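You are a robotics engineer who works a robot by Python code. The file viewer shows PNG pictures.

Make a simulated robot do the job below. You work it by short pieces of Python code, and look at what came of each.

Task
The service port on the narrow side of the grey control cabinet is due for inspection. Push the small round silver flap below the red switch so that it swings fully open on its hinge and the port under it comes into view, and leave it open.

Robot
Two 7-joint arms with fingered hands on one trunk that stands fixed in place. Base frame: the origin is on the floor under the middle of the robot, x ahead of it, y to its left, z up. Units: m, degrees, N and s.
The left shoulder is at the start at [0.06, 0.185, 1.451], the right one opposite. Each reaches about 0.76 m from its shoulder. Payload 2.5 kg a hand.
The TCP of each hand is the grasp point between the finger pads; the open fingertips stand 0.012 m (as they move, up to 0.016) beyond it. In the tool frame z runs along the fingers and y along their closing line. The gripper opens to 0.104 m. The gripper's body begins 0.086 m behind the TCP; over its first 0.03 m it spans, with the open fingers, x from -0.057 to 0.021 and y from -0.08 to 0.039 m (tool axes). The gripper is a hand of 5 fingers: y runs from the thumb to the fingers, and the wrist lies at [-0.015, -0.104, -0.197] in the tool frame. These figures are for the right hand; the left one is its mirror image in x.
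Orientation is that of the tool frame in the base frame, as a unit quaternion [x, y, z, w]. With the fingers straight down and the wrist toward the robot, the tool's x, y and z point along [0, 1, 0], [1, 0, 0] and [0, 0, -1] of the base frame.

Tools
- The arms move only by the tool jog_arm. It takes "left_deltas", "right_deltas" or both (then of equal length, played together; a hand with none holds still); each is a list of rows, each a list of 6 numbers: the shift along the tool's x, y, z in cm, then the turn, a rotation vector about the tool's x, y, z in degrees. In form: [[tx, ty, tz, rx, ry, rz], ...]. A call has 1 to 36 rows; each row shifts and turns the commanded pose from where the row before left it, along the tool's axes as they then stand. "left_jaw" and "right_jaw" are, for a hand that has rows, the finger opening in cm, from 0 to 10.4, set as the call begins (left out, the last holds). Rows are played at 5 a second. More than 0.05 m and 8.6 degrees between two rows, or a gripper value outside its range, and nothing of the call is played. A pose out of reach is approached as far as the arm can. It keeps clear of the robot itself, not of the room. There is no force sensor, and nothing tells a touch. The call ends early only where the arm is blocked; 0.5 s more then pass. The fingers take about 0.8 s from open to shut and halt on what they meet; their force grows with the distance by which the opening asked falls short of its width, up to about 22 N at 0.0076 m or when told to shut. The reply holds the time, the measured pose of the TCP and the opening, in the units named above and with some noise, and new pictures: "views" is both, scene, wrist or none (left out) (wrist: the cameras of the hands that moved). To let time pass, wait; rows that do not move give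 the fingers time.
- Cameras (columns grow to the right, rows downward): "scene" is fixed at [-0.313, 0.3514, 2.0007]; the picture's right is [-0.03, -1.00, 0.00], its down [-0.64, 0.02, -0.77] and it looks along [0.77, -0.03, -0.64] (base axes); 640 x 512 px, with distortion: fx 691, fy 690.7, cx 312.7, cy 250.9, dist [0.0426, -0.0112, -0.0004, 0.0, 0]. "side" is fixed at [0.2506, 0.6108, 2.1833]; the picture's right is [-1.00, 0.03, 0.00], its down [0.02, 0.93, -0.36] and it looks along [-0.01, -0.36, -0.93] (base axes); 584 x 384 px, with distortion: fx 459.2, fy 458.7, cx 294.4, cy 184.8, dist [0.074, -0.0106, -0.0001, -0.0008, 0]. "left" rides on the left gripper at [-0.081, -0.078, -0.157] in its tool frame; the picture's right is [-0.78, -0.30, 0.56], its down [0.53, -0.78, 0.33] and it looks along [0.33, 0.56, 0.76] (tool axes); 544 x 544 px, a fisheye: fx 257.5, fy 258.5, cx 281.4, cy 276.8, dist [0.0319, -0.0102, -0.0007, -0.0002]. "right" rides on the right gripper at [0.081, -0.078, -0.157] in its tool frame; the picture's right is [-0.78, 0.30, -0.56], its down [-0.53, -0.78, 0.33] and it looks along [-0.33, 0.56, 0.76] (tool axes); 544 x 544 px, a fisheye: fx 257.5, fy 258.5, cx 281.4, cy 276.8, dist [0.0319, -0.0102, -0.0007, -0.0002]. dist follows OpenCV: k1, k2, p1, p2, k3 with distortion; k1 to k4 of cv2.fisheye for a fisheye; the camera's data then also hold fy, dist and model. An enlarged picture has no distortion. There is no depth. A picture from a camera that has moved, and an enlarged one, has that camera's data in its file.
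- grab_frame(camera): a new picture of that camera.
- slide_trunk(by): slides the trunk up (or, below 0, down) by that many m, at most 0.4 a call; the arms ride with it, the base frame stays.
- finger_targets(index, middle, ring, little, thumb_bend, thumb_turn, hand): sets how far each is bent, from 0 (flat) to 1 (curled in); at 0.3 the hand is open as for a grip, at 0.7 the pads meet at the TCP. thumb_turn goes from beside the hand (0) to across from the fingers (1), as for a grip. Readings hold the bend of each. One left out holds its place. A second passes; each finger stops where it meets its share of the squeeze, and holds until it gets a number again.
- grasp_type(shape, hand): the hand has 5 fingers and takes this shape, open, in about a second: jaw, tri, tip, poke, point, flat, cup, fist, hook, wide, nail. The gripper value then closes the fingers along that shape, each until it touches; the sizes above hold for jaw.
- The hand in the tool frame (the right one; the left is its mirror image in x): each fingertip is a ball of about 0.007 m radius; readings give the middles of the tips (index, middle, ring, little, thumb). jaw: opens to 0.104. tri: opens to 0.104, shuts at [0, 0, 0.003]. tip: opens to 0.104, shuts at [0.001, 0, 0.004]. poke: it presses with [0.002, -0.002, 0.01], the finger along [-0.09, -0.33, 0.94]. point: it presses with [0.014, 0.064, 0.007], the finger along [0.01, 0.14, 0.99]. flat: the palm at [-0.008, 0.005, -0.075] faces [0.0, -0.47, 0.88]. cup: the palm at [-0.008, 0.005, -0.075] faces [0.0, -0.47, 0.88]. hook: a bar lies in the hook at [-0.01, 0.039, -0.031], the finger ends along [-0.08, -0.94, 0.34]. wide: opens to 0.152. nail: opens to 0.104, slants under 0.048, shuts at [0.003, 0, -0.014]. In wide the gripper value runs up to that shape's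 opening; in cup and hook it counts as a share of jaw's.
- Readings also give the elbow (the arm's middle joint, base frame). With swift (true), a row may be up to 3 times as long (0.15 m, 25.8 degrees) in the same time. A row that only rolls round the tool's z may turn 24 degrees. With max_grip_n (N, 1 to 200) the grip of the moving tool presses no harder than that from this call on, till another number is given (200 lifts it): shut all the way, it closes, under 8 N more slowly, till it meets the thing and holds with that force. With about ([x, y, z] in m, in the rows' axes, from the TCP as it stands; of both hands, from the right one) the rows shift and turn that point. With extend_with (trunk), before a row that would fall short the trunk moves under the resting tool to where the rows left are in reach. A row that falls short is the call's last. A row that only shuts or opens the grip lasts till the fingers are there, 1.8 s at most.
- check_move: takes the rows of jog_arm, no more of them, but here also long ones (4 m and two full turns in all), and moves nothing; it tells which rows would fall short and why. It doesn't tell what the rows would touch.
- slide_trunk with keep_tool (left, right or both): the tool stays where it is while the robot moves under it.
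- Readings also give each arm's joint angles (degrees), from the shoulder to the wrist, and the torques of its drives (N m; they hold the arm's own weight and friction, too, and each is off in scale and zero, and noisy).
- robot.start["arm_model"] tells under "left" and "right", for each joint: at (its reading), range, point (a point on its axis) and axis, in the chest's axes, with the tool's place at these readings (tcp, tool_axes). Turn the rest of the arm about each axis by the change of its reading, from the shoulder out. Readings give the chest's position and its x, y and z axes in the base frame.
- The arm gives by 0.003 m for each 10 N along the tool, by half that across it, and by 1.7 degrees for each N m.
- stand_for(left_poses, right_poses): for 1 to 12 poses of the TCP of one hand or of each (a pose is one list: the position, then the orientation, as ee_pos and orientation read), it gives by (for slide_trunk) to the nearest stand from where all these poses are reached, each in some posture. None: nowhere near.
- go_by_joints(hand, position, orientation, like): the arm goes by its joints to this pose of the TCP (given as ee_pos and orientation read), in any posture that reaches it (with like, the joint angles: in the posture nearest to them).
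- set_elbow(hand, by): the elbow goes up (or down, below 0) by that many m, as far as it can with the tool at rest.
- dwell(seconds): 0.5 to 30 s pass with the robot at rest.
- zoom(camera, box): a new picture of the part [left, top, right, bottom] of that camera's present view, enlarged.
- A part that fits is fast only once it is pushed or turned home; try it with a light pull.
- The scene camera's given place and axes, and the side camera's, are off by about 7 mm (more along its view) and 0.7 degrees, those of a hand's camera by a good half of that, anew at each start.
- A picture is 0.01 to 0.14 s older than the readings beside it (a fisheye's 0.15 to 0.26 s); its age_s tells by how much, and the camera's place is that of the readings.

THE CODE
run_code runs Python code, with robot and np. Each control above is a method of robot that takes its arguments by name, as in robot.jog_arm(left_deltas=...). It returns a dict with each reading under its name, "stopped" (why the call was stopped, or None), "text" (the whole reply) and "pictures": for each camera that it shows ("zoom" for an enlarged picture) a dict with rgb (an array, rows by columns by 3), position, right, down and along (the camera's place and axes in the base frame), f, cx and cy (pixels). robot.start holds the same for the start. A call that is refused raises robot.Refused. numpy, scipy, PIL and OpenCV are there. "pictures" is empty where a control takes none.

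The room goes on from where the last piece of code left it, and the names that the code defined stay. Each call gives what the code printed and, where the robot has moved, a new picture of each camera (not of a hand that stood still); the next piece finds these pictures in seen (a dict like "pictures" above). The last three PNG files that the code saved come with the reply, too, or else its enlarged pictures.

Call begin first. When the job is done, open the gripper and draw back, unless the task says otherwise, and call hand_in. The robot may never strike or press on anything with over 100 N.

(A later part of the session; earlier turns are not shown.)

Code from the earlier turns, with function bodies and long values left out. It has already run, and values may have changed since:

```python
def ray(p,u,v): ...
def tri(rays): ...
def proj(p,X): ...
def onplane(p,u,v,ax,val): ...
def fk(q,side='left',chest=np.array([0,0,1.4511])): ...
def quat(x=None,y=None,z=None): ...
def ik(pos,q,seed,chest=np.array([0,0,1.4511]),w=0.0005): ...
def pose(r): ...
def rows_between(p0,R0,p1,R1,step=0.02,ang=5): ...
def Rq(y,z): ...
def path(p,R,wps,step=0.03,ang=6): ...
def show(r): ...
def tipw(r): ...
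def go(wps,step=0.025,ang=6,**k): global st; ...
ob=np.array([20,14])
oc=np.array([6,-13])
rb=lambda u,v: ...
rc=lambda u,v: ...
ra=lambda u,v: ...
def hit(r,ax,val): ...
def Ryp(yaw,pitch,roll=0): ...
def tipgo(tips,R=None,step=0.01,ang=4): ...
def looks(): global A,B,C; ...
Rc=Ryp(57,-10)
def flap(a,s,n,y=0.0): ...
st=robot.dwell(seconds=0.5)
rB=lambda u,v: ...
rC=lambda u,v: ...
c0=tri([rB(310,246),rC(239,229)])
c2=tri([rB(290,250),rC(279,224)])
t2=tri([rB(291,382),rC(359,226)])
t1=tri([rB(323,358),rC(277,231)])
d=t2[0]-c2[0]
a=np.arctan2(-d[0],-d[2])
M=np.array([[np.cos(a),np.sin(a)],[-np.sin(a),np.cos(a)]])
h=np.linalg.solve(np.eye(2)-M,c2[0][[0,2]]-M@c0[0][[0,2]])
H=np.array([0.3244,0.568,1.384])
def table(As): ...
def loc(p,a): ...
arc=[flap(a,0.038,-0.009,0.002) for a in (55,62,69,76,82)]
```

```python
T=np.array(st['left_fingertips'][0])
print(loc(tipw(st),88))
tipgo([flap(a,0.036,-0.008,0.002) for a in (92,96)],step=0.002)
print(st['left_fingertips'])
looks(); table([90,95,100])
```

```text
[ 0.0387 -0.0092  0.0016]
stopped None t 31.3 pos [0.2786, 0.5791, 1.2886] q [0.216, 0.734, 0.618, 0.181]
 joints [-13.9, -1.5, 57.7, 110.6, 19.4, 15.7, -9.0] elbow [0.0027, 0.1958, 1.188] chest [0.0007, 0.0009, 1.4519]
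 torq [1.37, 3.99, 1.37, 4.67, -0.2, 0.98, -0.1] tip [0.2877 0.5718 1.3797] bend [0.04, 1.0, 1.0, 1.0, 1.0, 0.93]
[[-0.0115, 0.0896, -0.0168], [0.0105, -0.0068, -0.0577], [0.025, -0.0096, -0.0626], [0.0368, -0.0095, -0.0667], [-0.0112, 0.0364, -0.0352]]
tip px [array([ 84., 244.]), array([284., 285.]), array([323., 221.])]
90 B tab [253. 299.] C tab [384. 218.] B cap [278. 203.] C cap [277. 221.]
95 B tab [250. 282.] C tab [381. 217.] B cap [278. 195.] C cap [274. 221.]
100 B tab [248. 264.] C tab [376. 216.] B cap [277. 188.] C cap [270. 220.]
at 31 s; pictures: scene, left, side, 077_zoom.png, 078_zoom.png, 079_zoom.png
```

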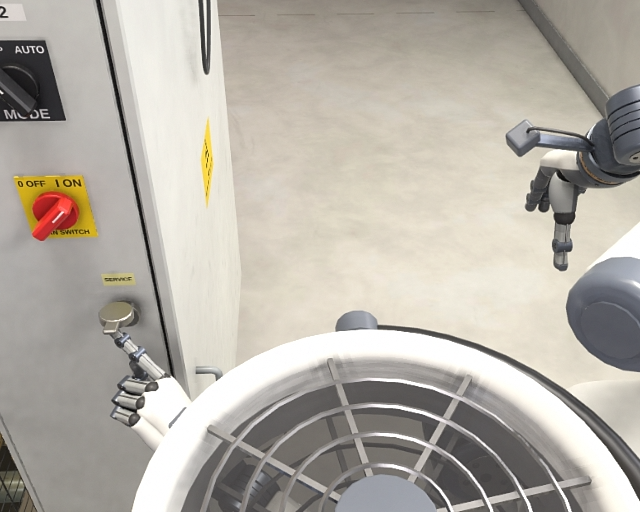

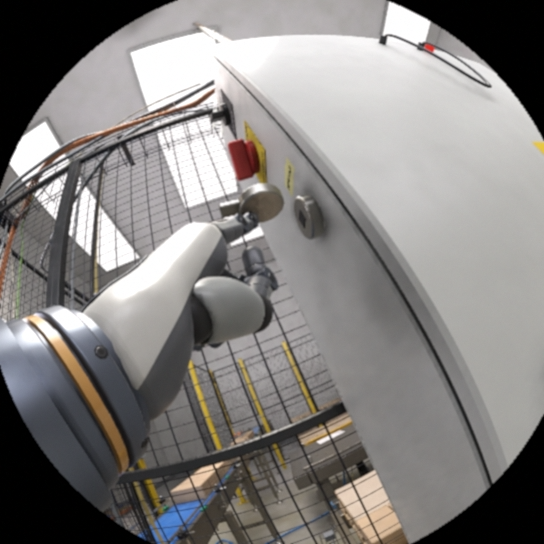

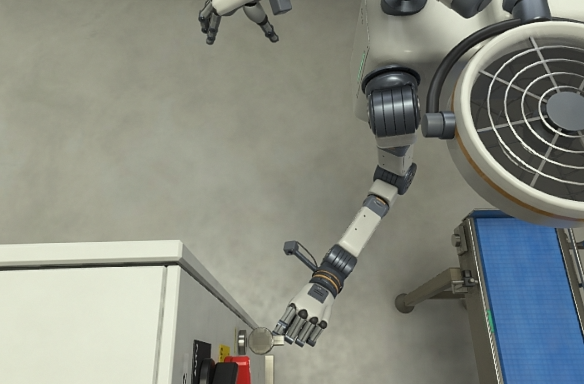

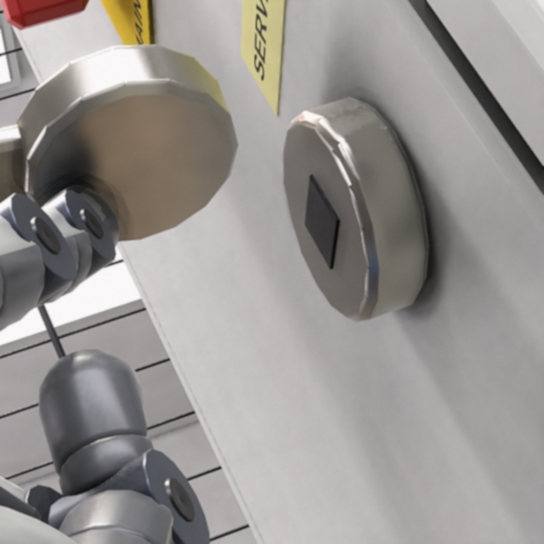

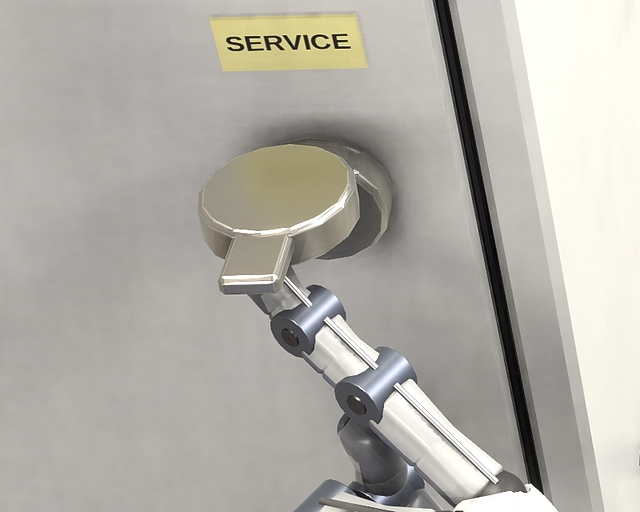

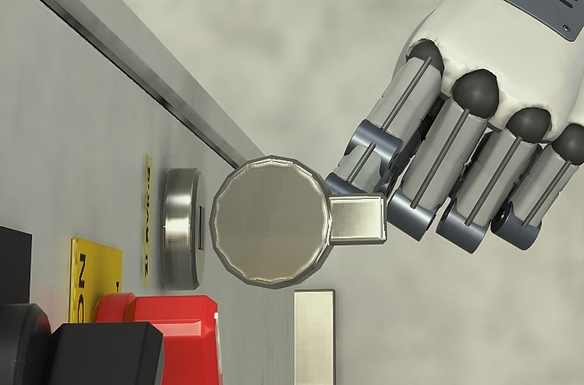

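```python
T=np.array(st['left_fingertips'][0])
tipgo([flap(a,0.036,-0.008,0.001) for a in (101,106)],step=0.002)
print(st['left_fingertips'])
looks(); table([100,105,110,115])
```

```text
stopped None t 32.5 pos [0.278, 0.5767, 1.2927] q [0.22, 0.733, 0.617, 0.184]
 joints [-14.6, -1.6, 57.7, 111.9, 19.5, 14.8, -8.6] elbow [0.0043, 0.1928, 1.188] chest [0.0007, 0.0012, 1.4518]
 torq [2.33, 7.31, 1.32, 6.7, -0.06, 2.14, 0.08] tip [0.2871 0.5704 1.3824] bend [0.07, 1.0, 1.0, 1.0, 1.0, 0.93]
[[-0.0109, 0.0884, -0.0156], [0.0105, -0.0068, -0.0577], [0.025, -0.0096, -0.0626], [0.0368, -0.0095, -0.0667], [-0.0112, 0.0364, -0.0352]]
tip px [array([ 72., 228.]), array([287., 279.]), array([324., 216.])]
100 B tab [248. 264.] C tab [376. 216.] B cap [277. 188.] C cap [270. 220.]
105 B tab [245. 245.] C tab [370. 216.] B cap [277. 180.] C cap [266. 220.]
110 B tab [244. 226.] C tab [362. 215.] B cap [276. 171.] C cap [262. 220.]
115 B tab [243. 206.] C tab [353. 214.] B cap [276. 163.] C cap [257. 220.]
at 33 s; pictures: scene, left, side, 083_zoom.png, 084_zoom.png, 085_zoom.png
```

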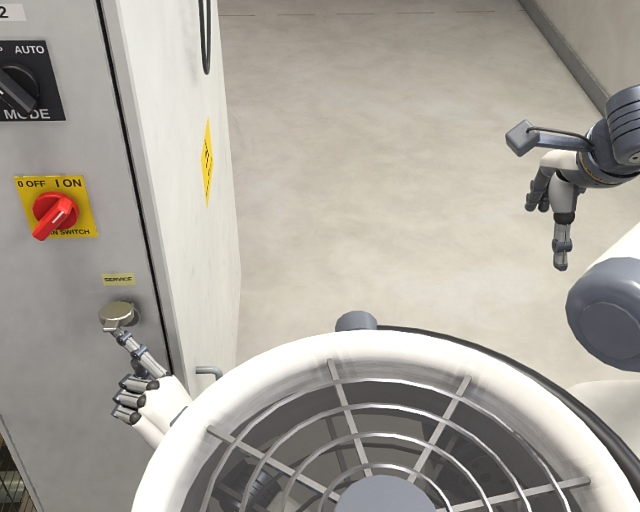

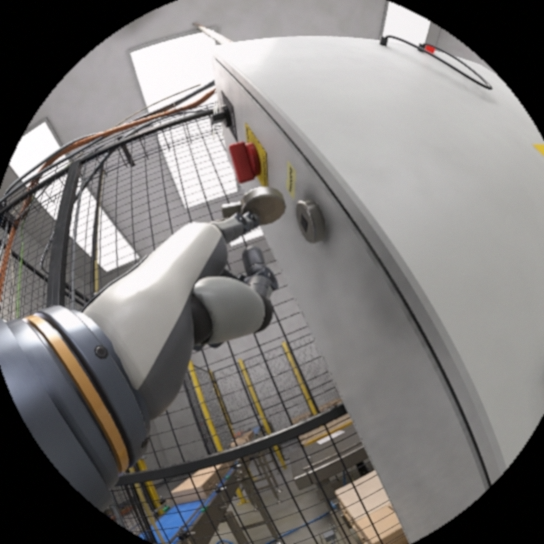

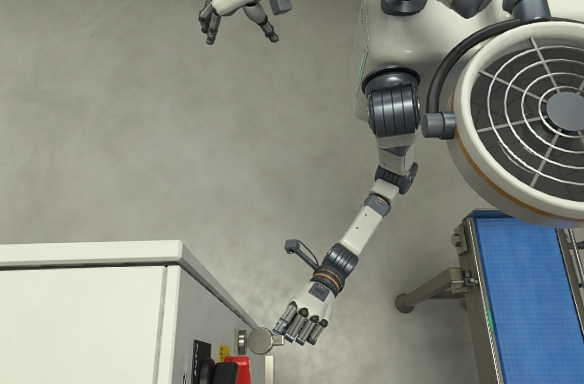

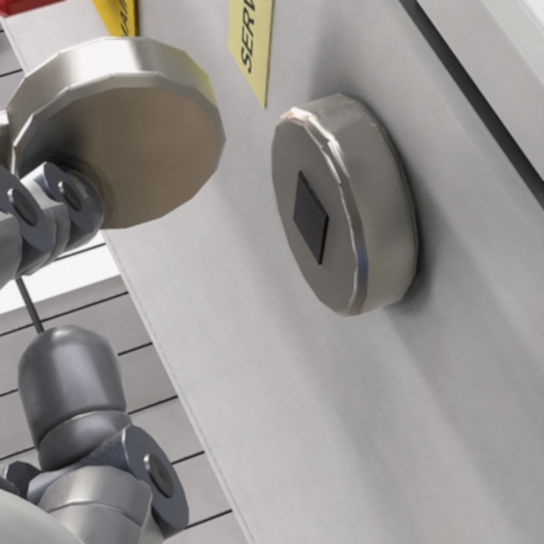

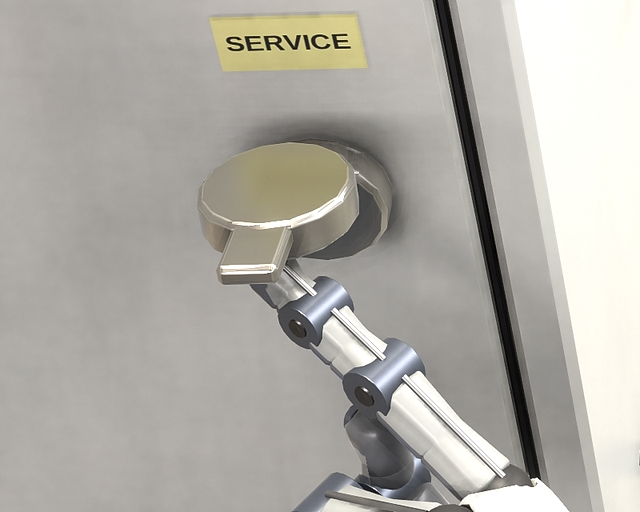

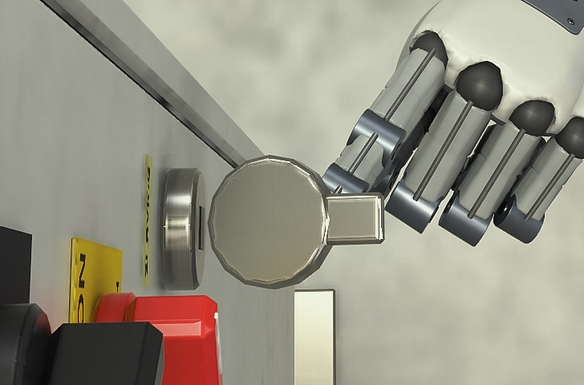

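```python
Bprev=B['rgb'].copy()
p,R=pose(st)
d=R.inv().apply([0.0004,0,0.00125])*100
st=robot.jog_arm(left_deltas=[[*map(float,d),0,0,0]]*2); show(st); print(st['left_fingertips'])
looks()
import cv2
def shift(a,b,box=(205,215,300,290)):
    ga=cv2.cvtColor(a,cv2.COLOR_RGB2GRAY); gb=cv2.cvtColor(b,cv2.COLOR_RGB2GRAY)
    t=ga[250:288,212:250]; m=cv2.matchTemplate(gb,t,cv2.TM_CCOEFF_NORMED); _,v,_,l=cv2.minMaxLoc(m); return l[0]-212,l[1]-250,round(v,2)
print('tab shift px',shift(Bprev,B['rgb']))
```

```text
stopped None t 33.1 pos [0.2781, 0.5771, 1.293] q [0.221, 0.733, 0.617, 0.184]
 joints [-14.6, -1.6, 57.8, 112.1, 19.5, 14.7, -8.7] elbow [0.0001, 0.1955, 1.1874] chest [0.0006, 0.0012, 1.4519]
 torq [3.21, 7.45, 1.34, 7.59, -0.05, 2.37, 0.09] tip [0.2882 0.5706 1.3829] bend [0.08, 1.0, 1.0, 1.0, 1.0, 0.93]
[[-0.0117, 0.0886, -0.0153], [0.0105, -0.0068, -0.0577], [0.025, -0.0096, -0.0626], [0.0368, -0.0095, -0.0667], [-0.0112, 0.0364, -0.0352]]
tip px [array([ 77., 225.]), array([287., 275.]), array([321., 217.])]
tab shift px (0, 0, 1.0)
at 33 s; pictures: scene, side, 089_zoom.png, 090_zoom.png, 091_zoom.png
```

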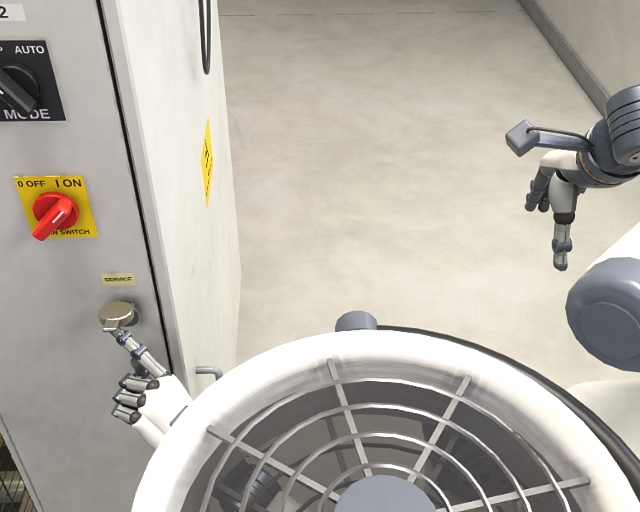

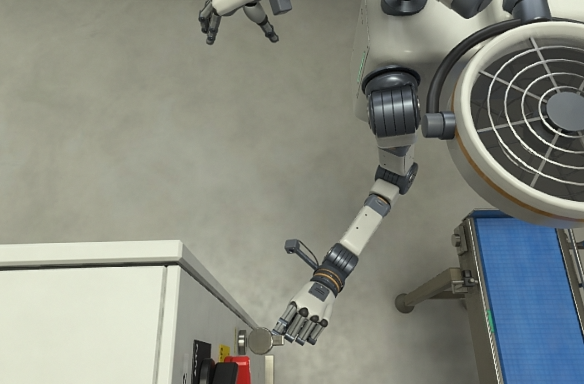

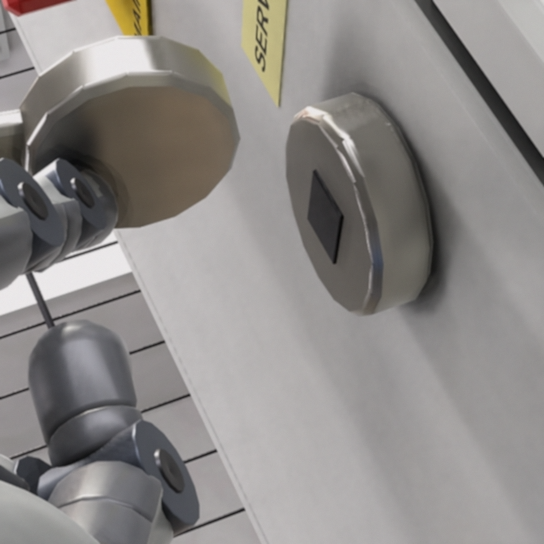

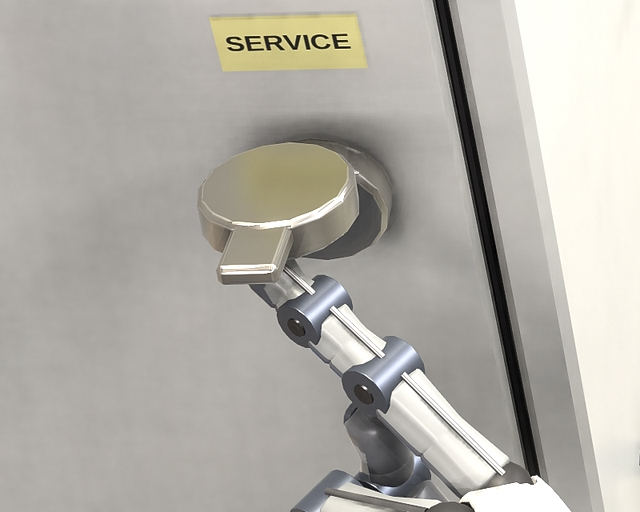

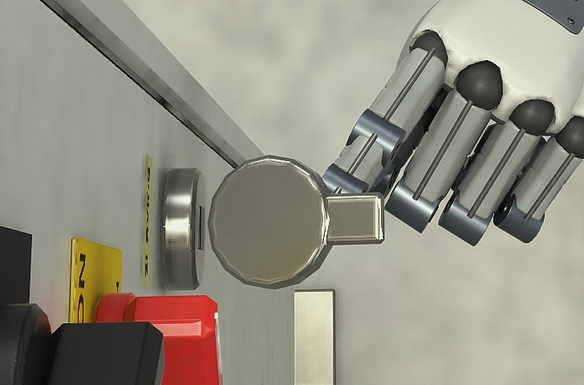

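```python
p,R=pose(st)
d=R.inv().apply([-0.0006,-0.0003,-0.0025])*100
st=robot.jog_arm(left_deltas=[[*map(float,d),0,0,0]]*9); show(st)
st=robot.dwell(seconds=3)
looks(); print('tab shift px',shift(Bprev,B['rgb']))
```

```text
stopped None t 35.2 pos [0.2747, 0.5752, 1.2748] q [0.219, 0.734, 0.616, 0.183]
 joints [-17.1, -1.3, 55.6, 109.0, 24.5, 19.6, -12.4] elbow [-0.0082, 0.1951, 1.1902] chest [0.0007, 0.0009, 1.452]
 torq [1.13, 4.34, 1.08, 4.05, -0.21, 0.99, -0.09] tip [0.2814 0.5658 1.3702] bend [0.02, 1.0, 1.0, 1.0, 1.0, 0.93]
tip px [array([ 75., 274.]), array([309., 325.]), array([342., 202.])]
tab shift px (0, 0, 1.0)
at 38 s; pictures: scene, left, side, 096_zoom.png, 097_zoom.png, 098_zoom.png
```

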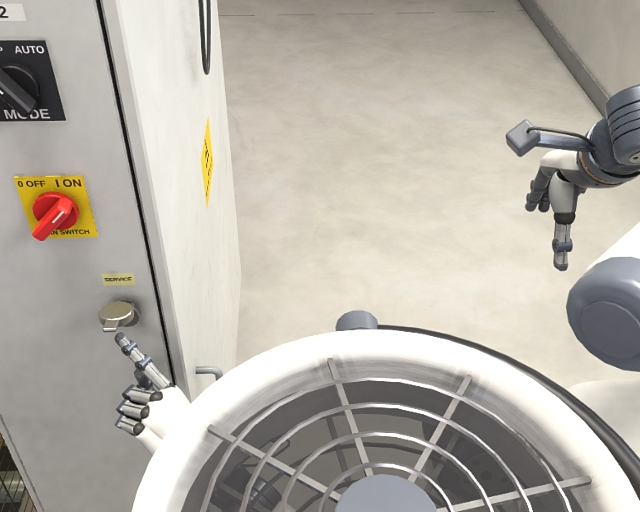

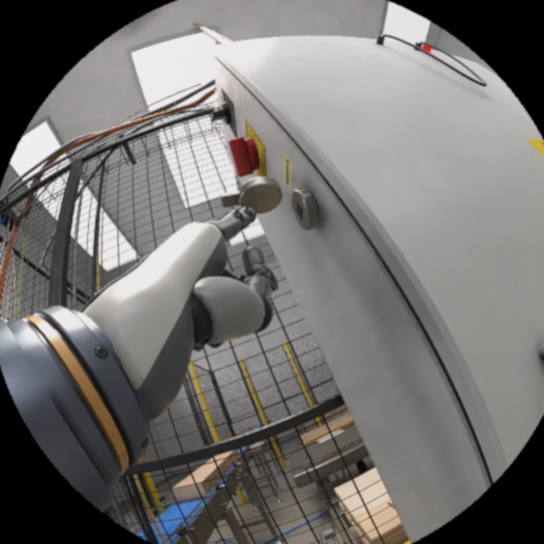

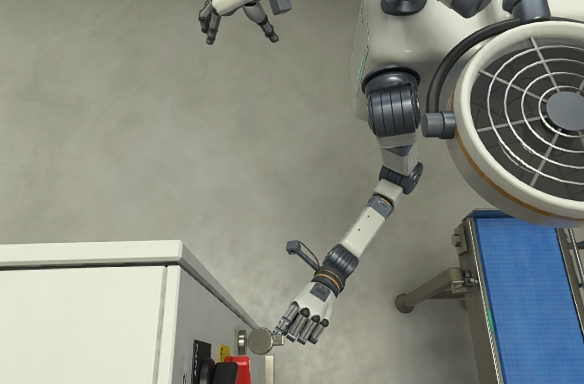

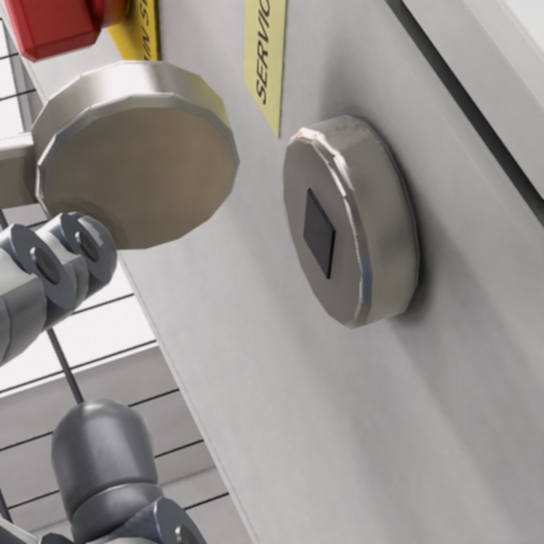

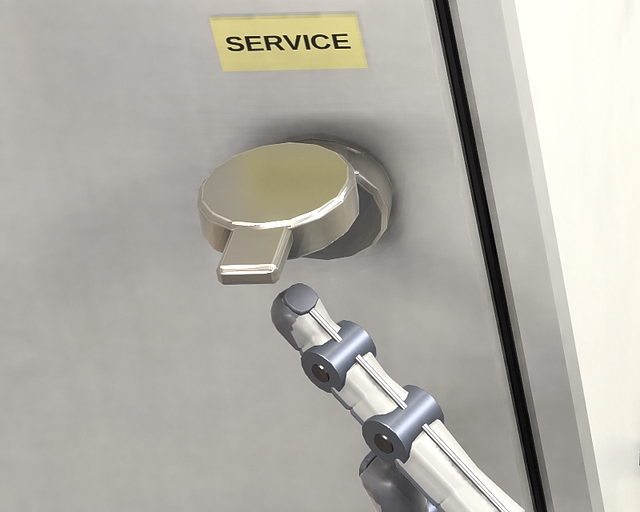

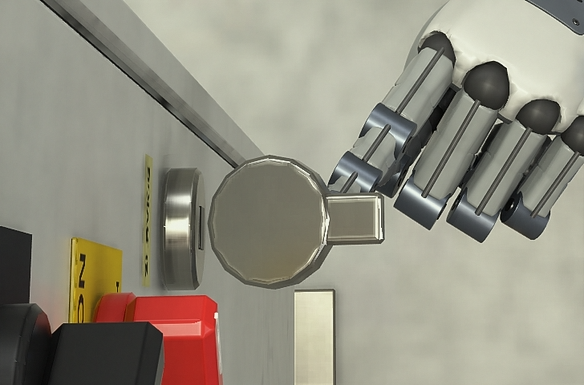

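```python
T=np.array(st['left_fingertips'][0])
R2=Ryp(32,-15)
tipgo([[0.265,0.55,1.335],[0.22,0.51,1.30]],R=[Rc,R2],step=0.01,ang=3)
st=robot.grasp_type(shape='jaw',hand='left')
st=robot.dwell(seconds=15); show(st); print(st['left_grip_width'])
lp=robot.grab_frame(camera='left')['pictures']['left']
u,v=proj(lp,[0.315,0.5685,1.375])
A=robot.zoom(camera='left',box=[int(u-45),int(v-45),int(u+45),int(v+45)])['pictures']['zoom']
B=robot.zoom(camera='scene',box=[55,270,195,382])['pictures']['zoom']
print('tab shift px',shift(Bprev,B['rgb']))
_=robot.zoom(camera='scene',box=[0,0,240,400])
```

```text
stopped None t 41.4 pos [0.2105, 0.5145, 1.204] q [0.381, 0.695, 0.533, 0.295]
 joints [-53.7, 11.8, 39.7, 98.6, 32.2, 49.6, 10.6] elbow [-0.1438, 0.2537, 1.2844] chest [0.0007, 0.0008, 1.4514]
 torq [-2.65, 2.75, 3.4, 2.4, 0.04, 0.94, -0.06] tip [0.2193 0.508  1.2994] bend [0.02, 1.0, 1.0, 1.0, 1.0, 0.93]
stopped None t 57.4 pos [0.2108, 0.5147, 1.204] q [0.381, 0.696, 0.533, 0.294]
 joints [-53.7, 11.7, 39.7, 98.6, 32.2, 49.5, 10.5] elbow [-0.1398, 0.251, 1.2861] chest [0.0008, 0.0008, 1.4514]
 torq [-3.14, 2.73, 3.51, 2.57, 0.03, 1.01, -0.08] tip [0.2291 0.5192 1.2591] bend [0.3, 0.3, 0.3, 0.31, 0.3, 0.97]
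0.1038
tab shift px (0, 0, 1.0)
at 57 s; pictures: scene, left, side, 104_zoom.png, 105_zoom.png, 106_zoom.png
```

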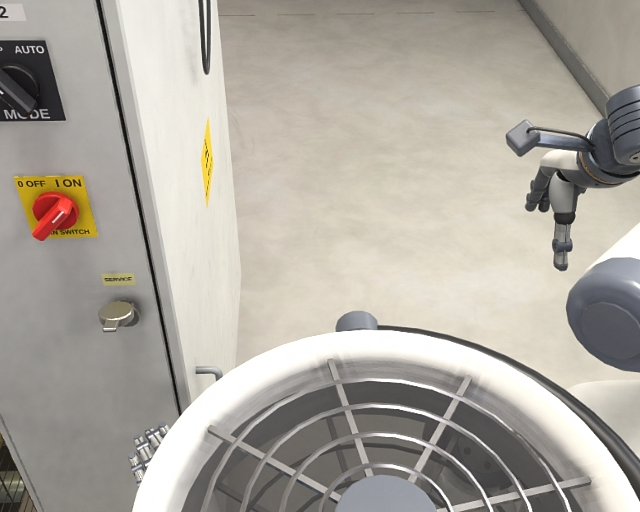

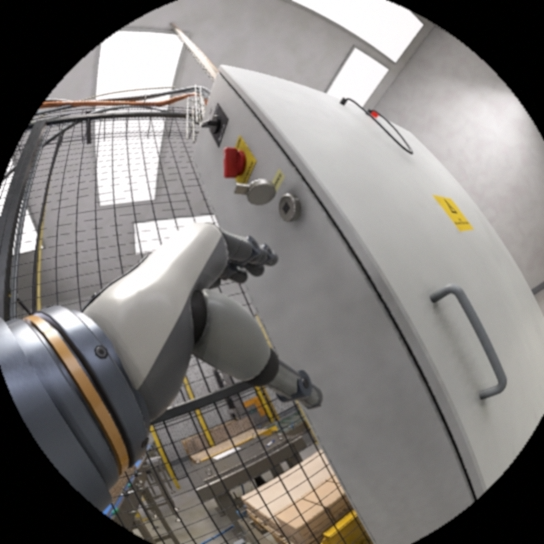

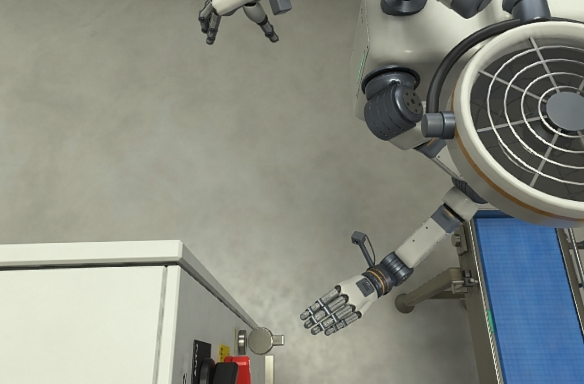

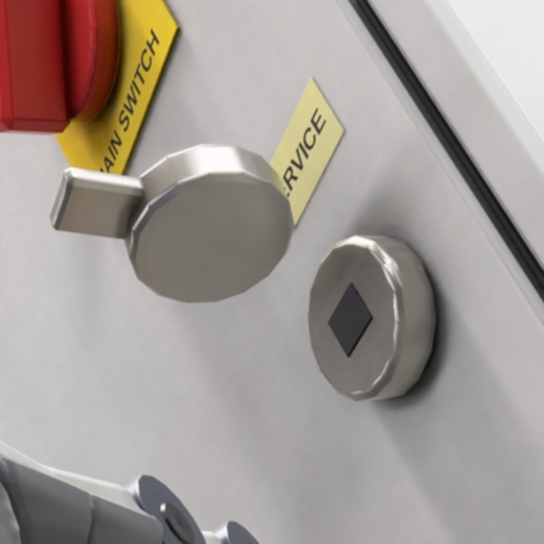

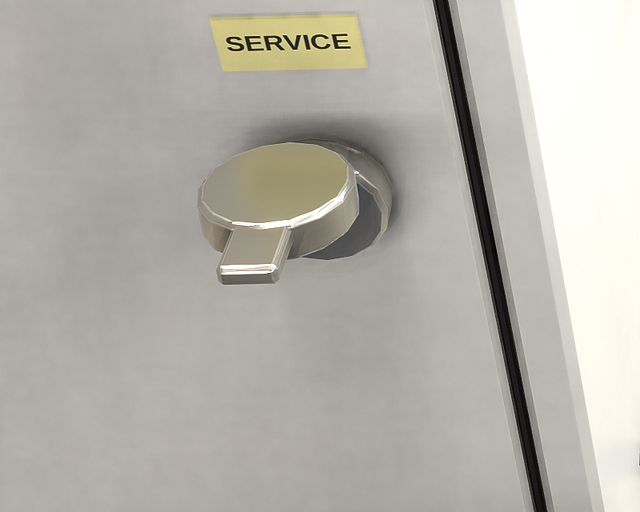

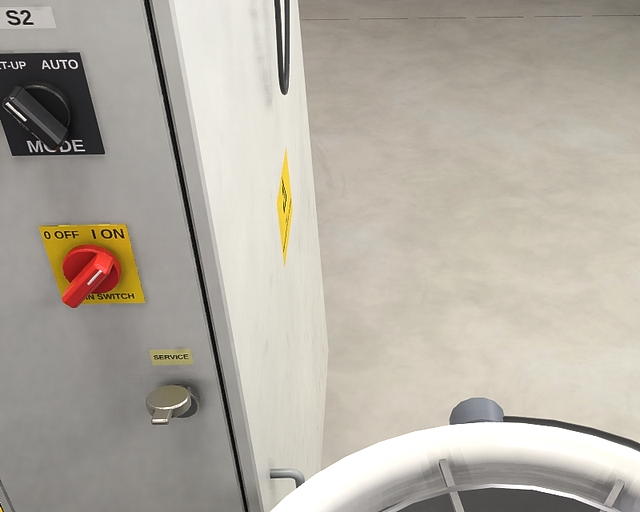

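Request:
hand_in()

```text
Handed in.
```

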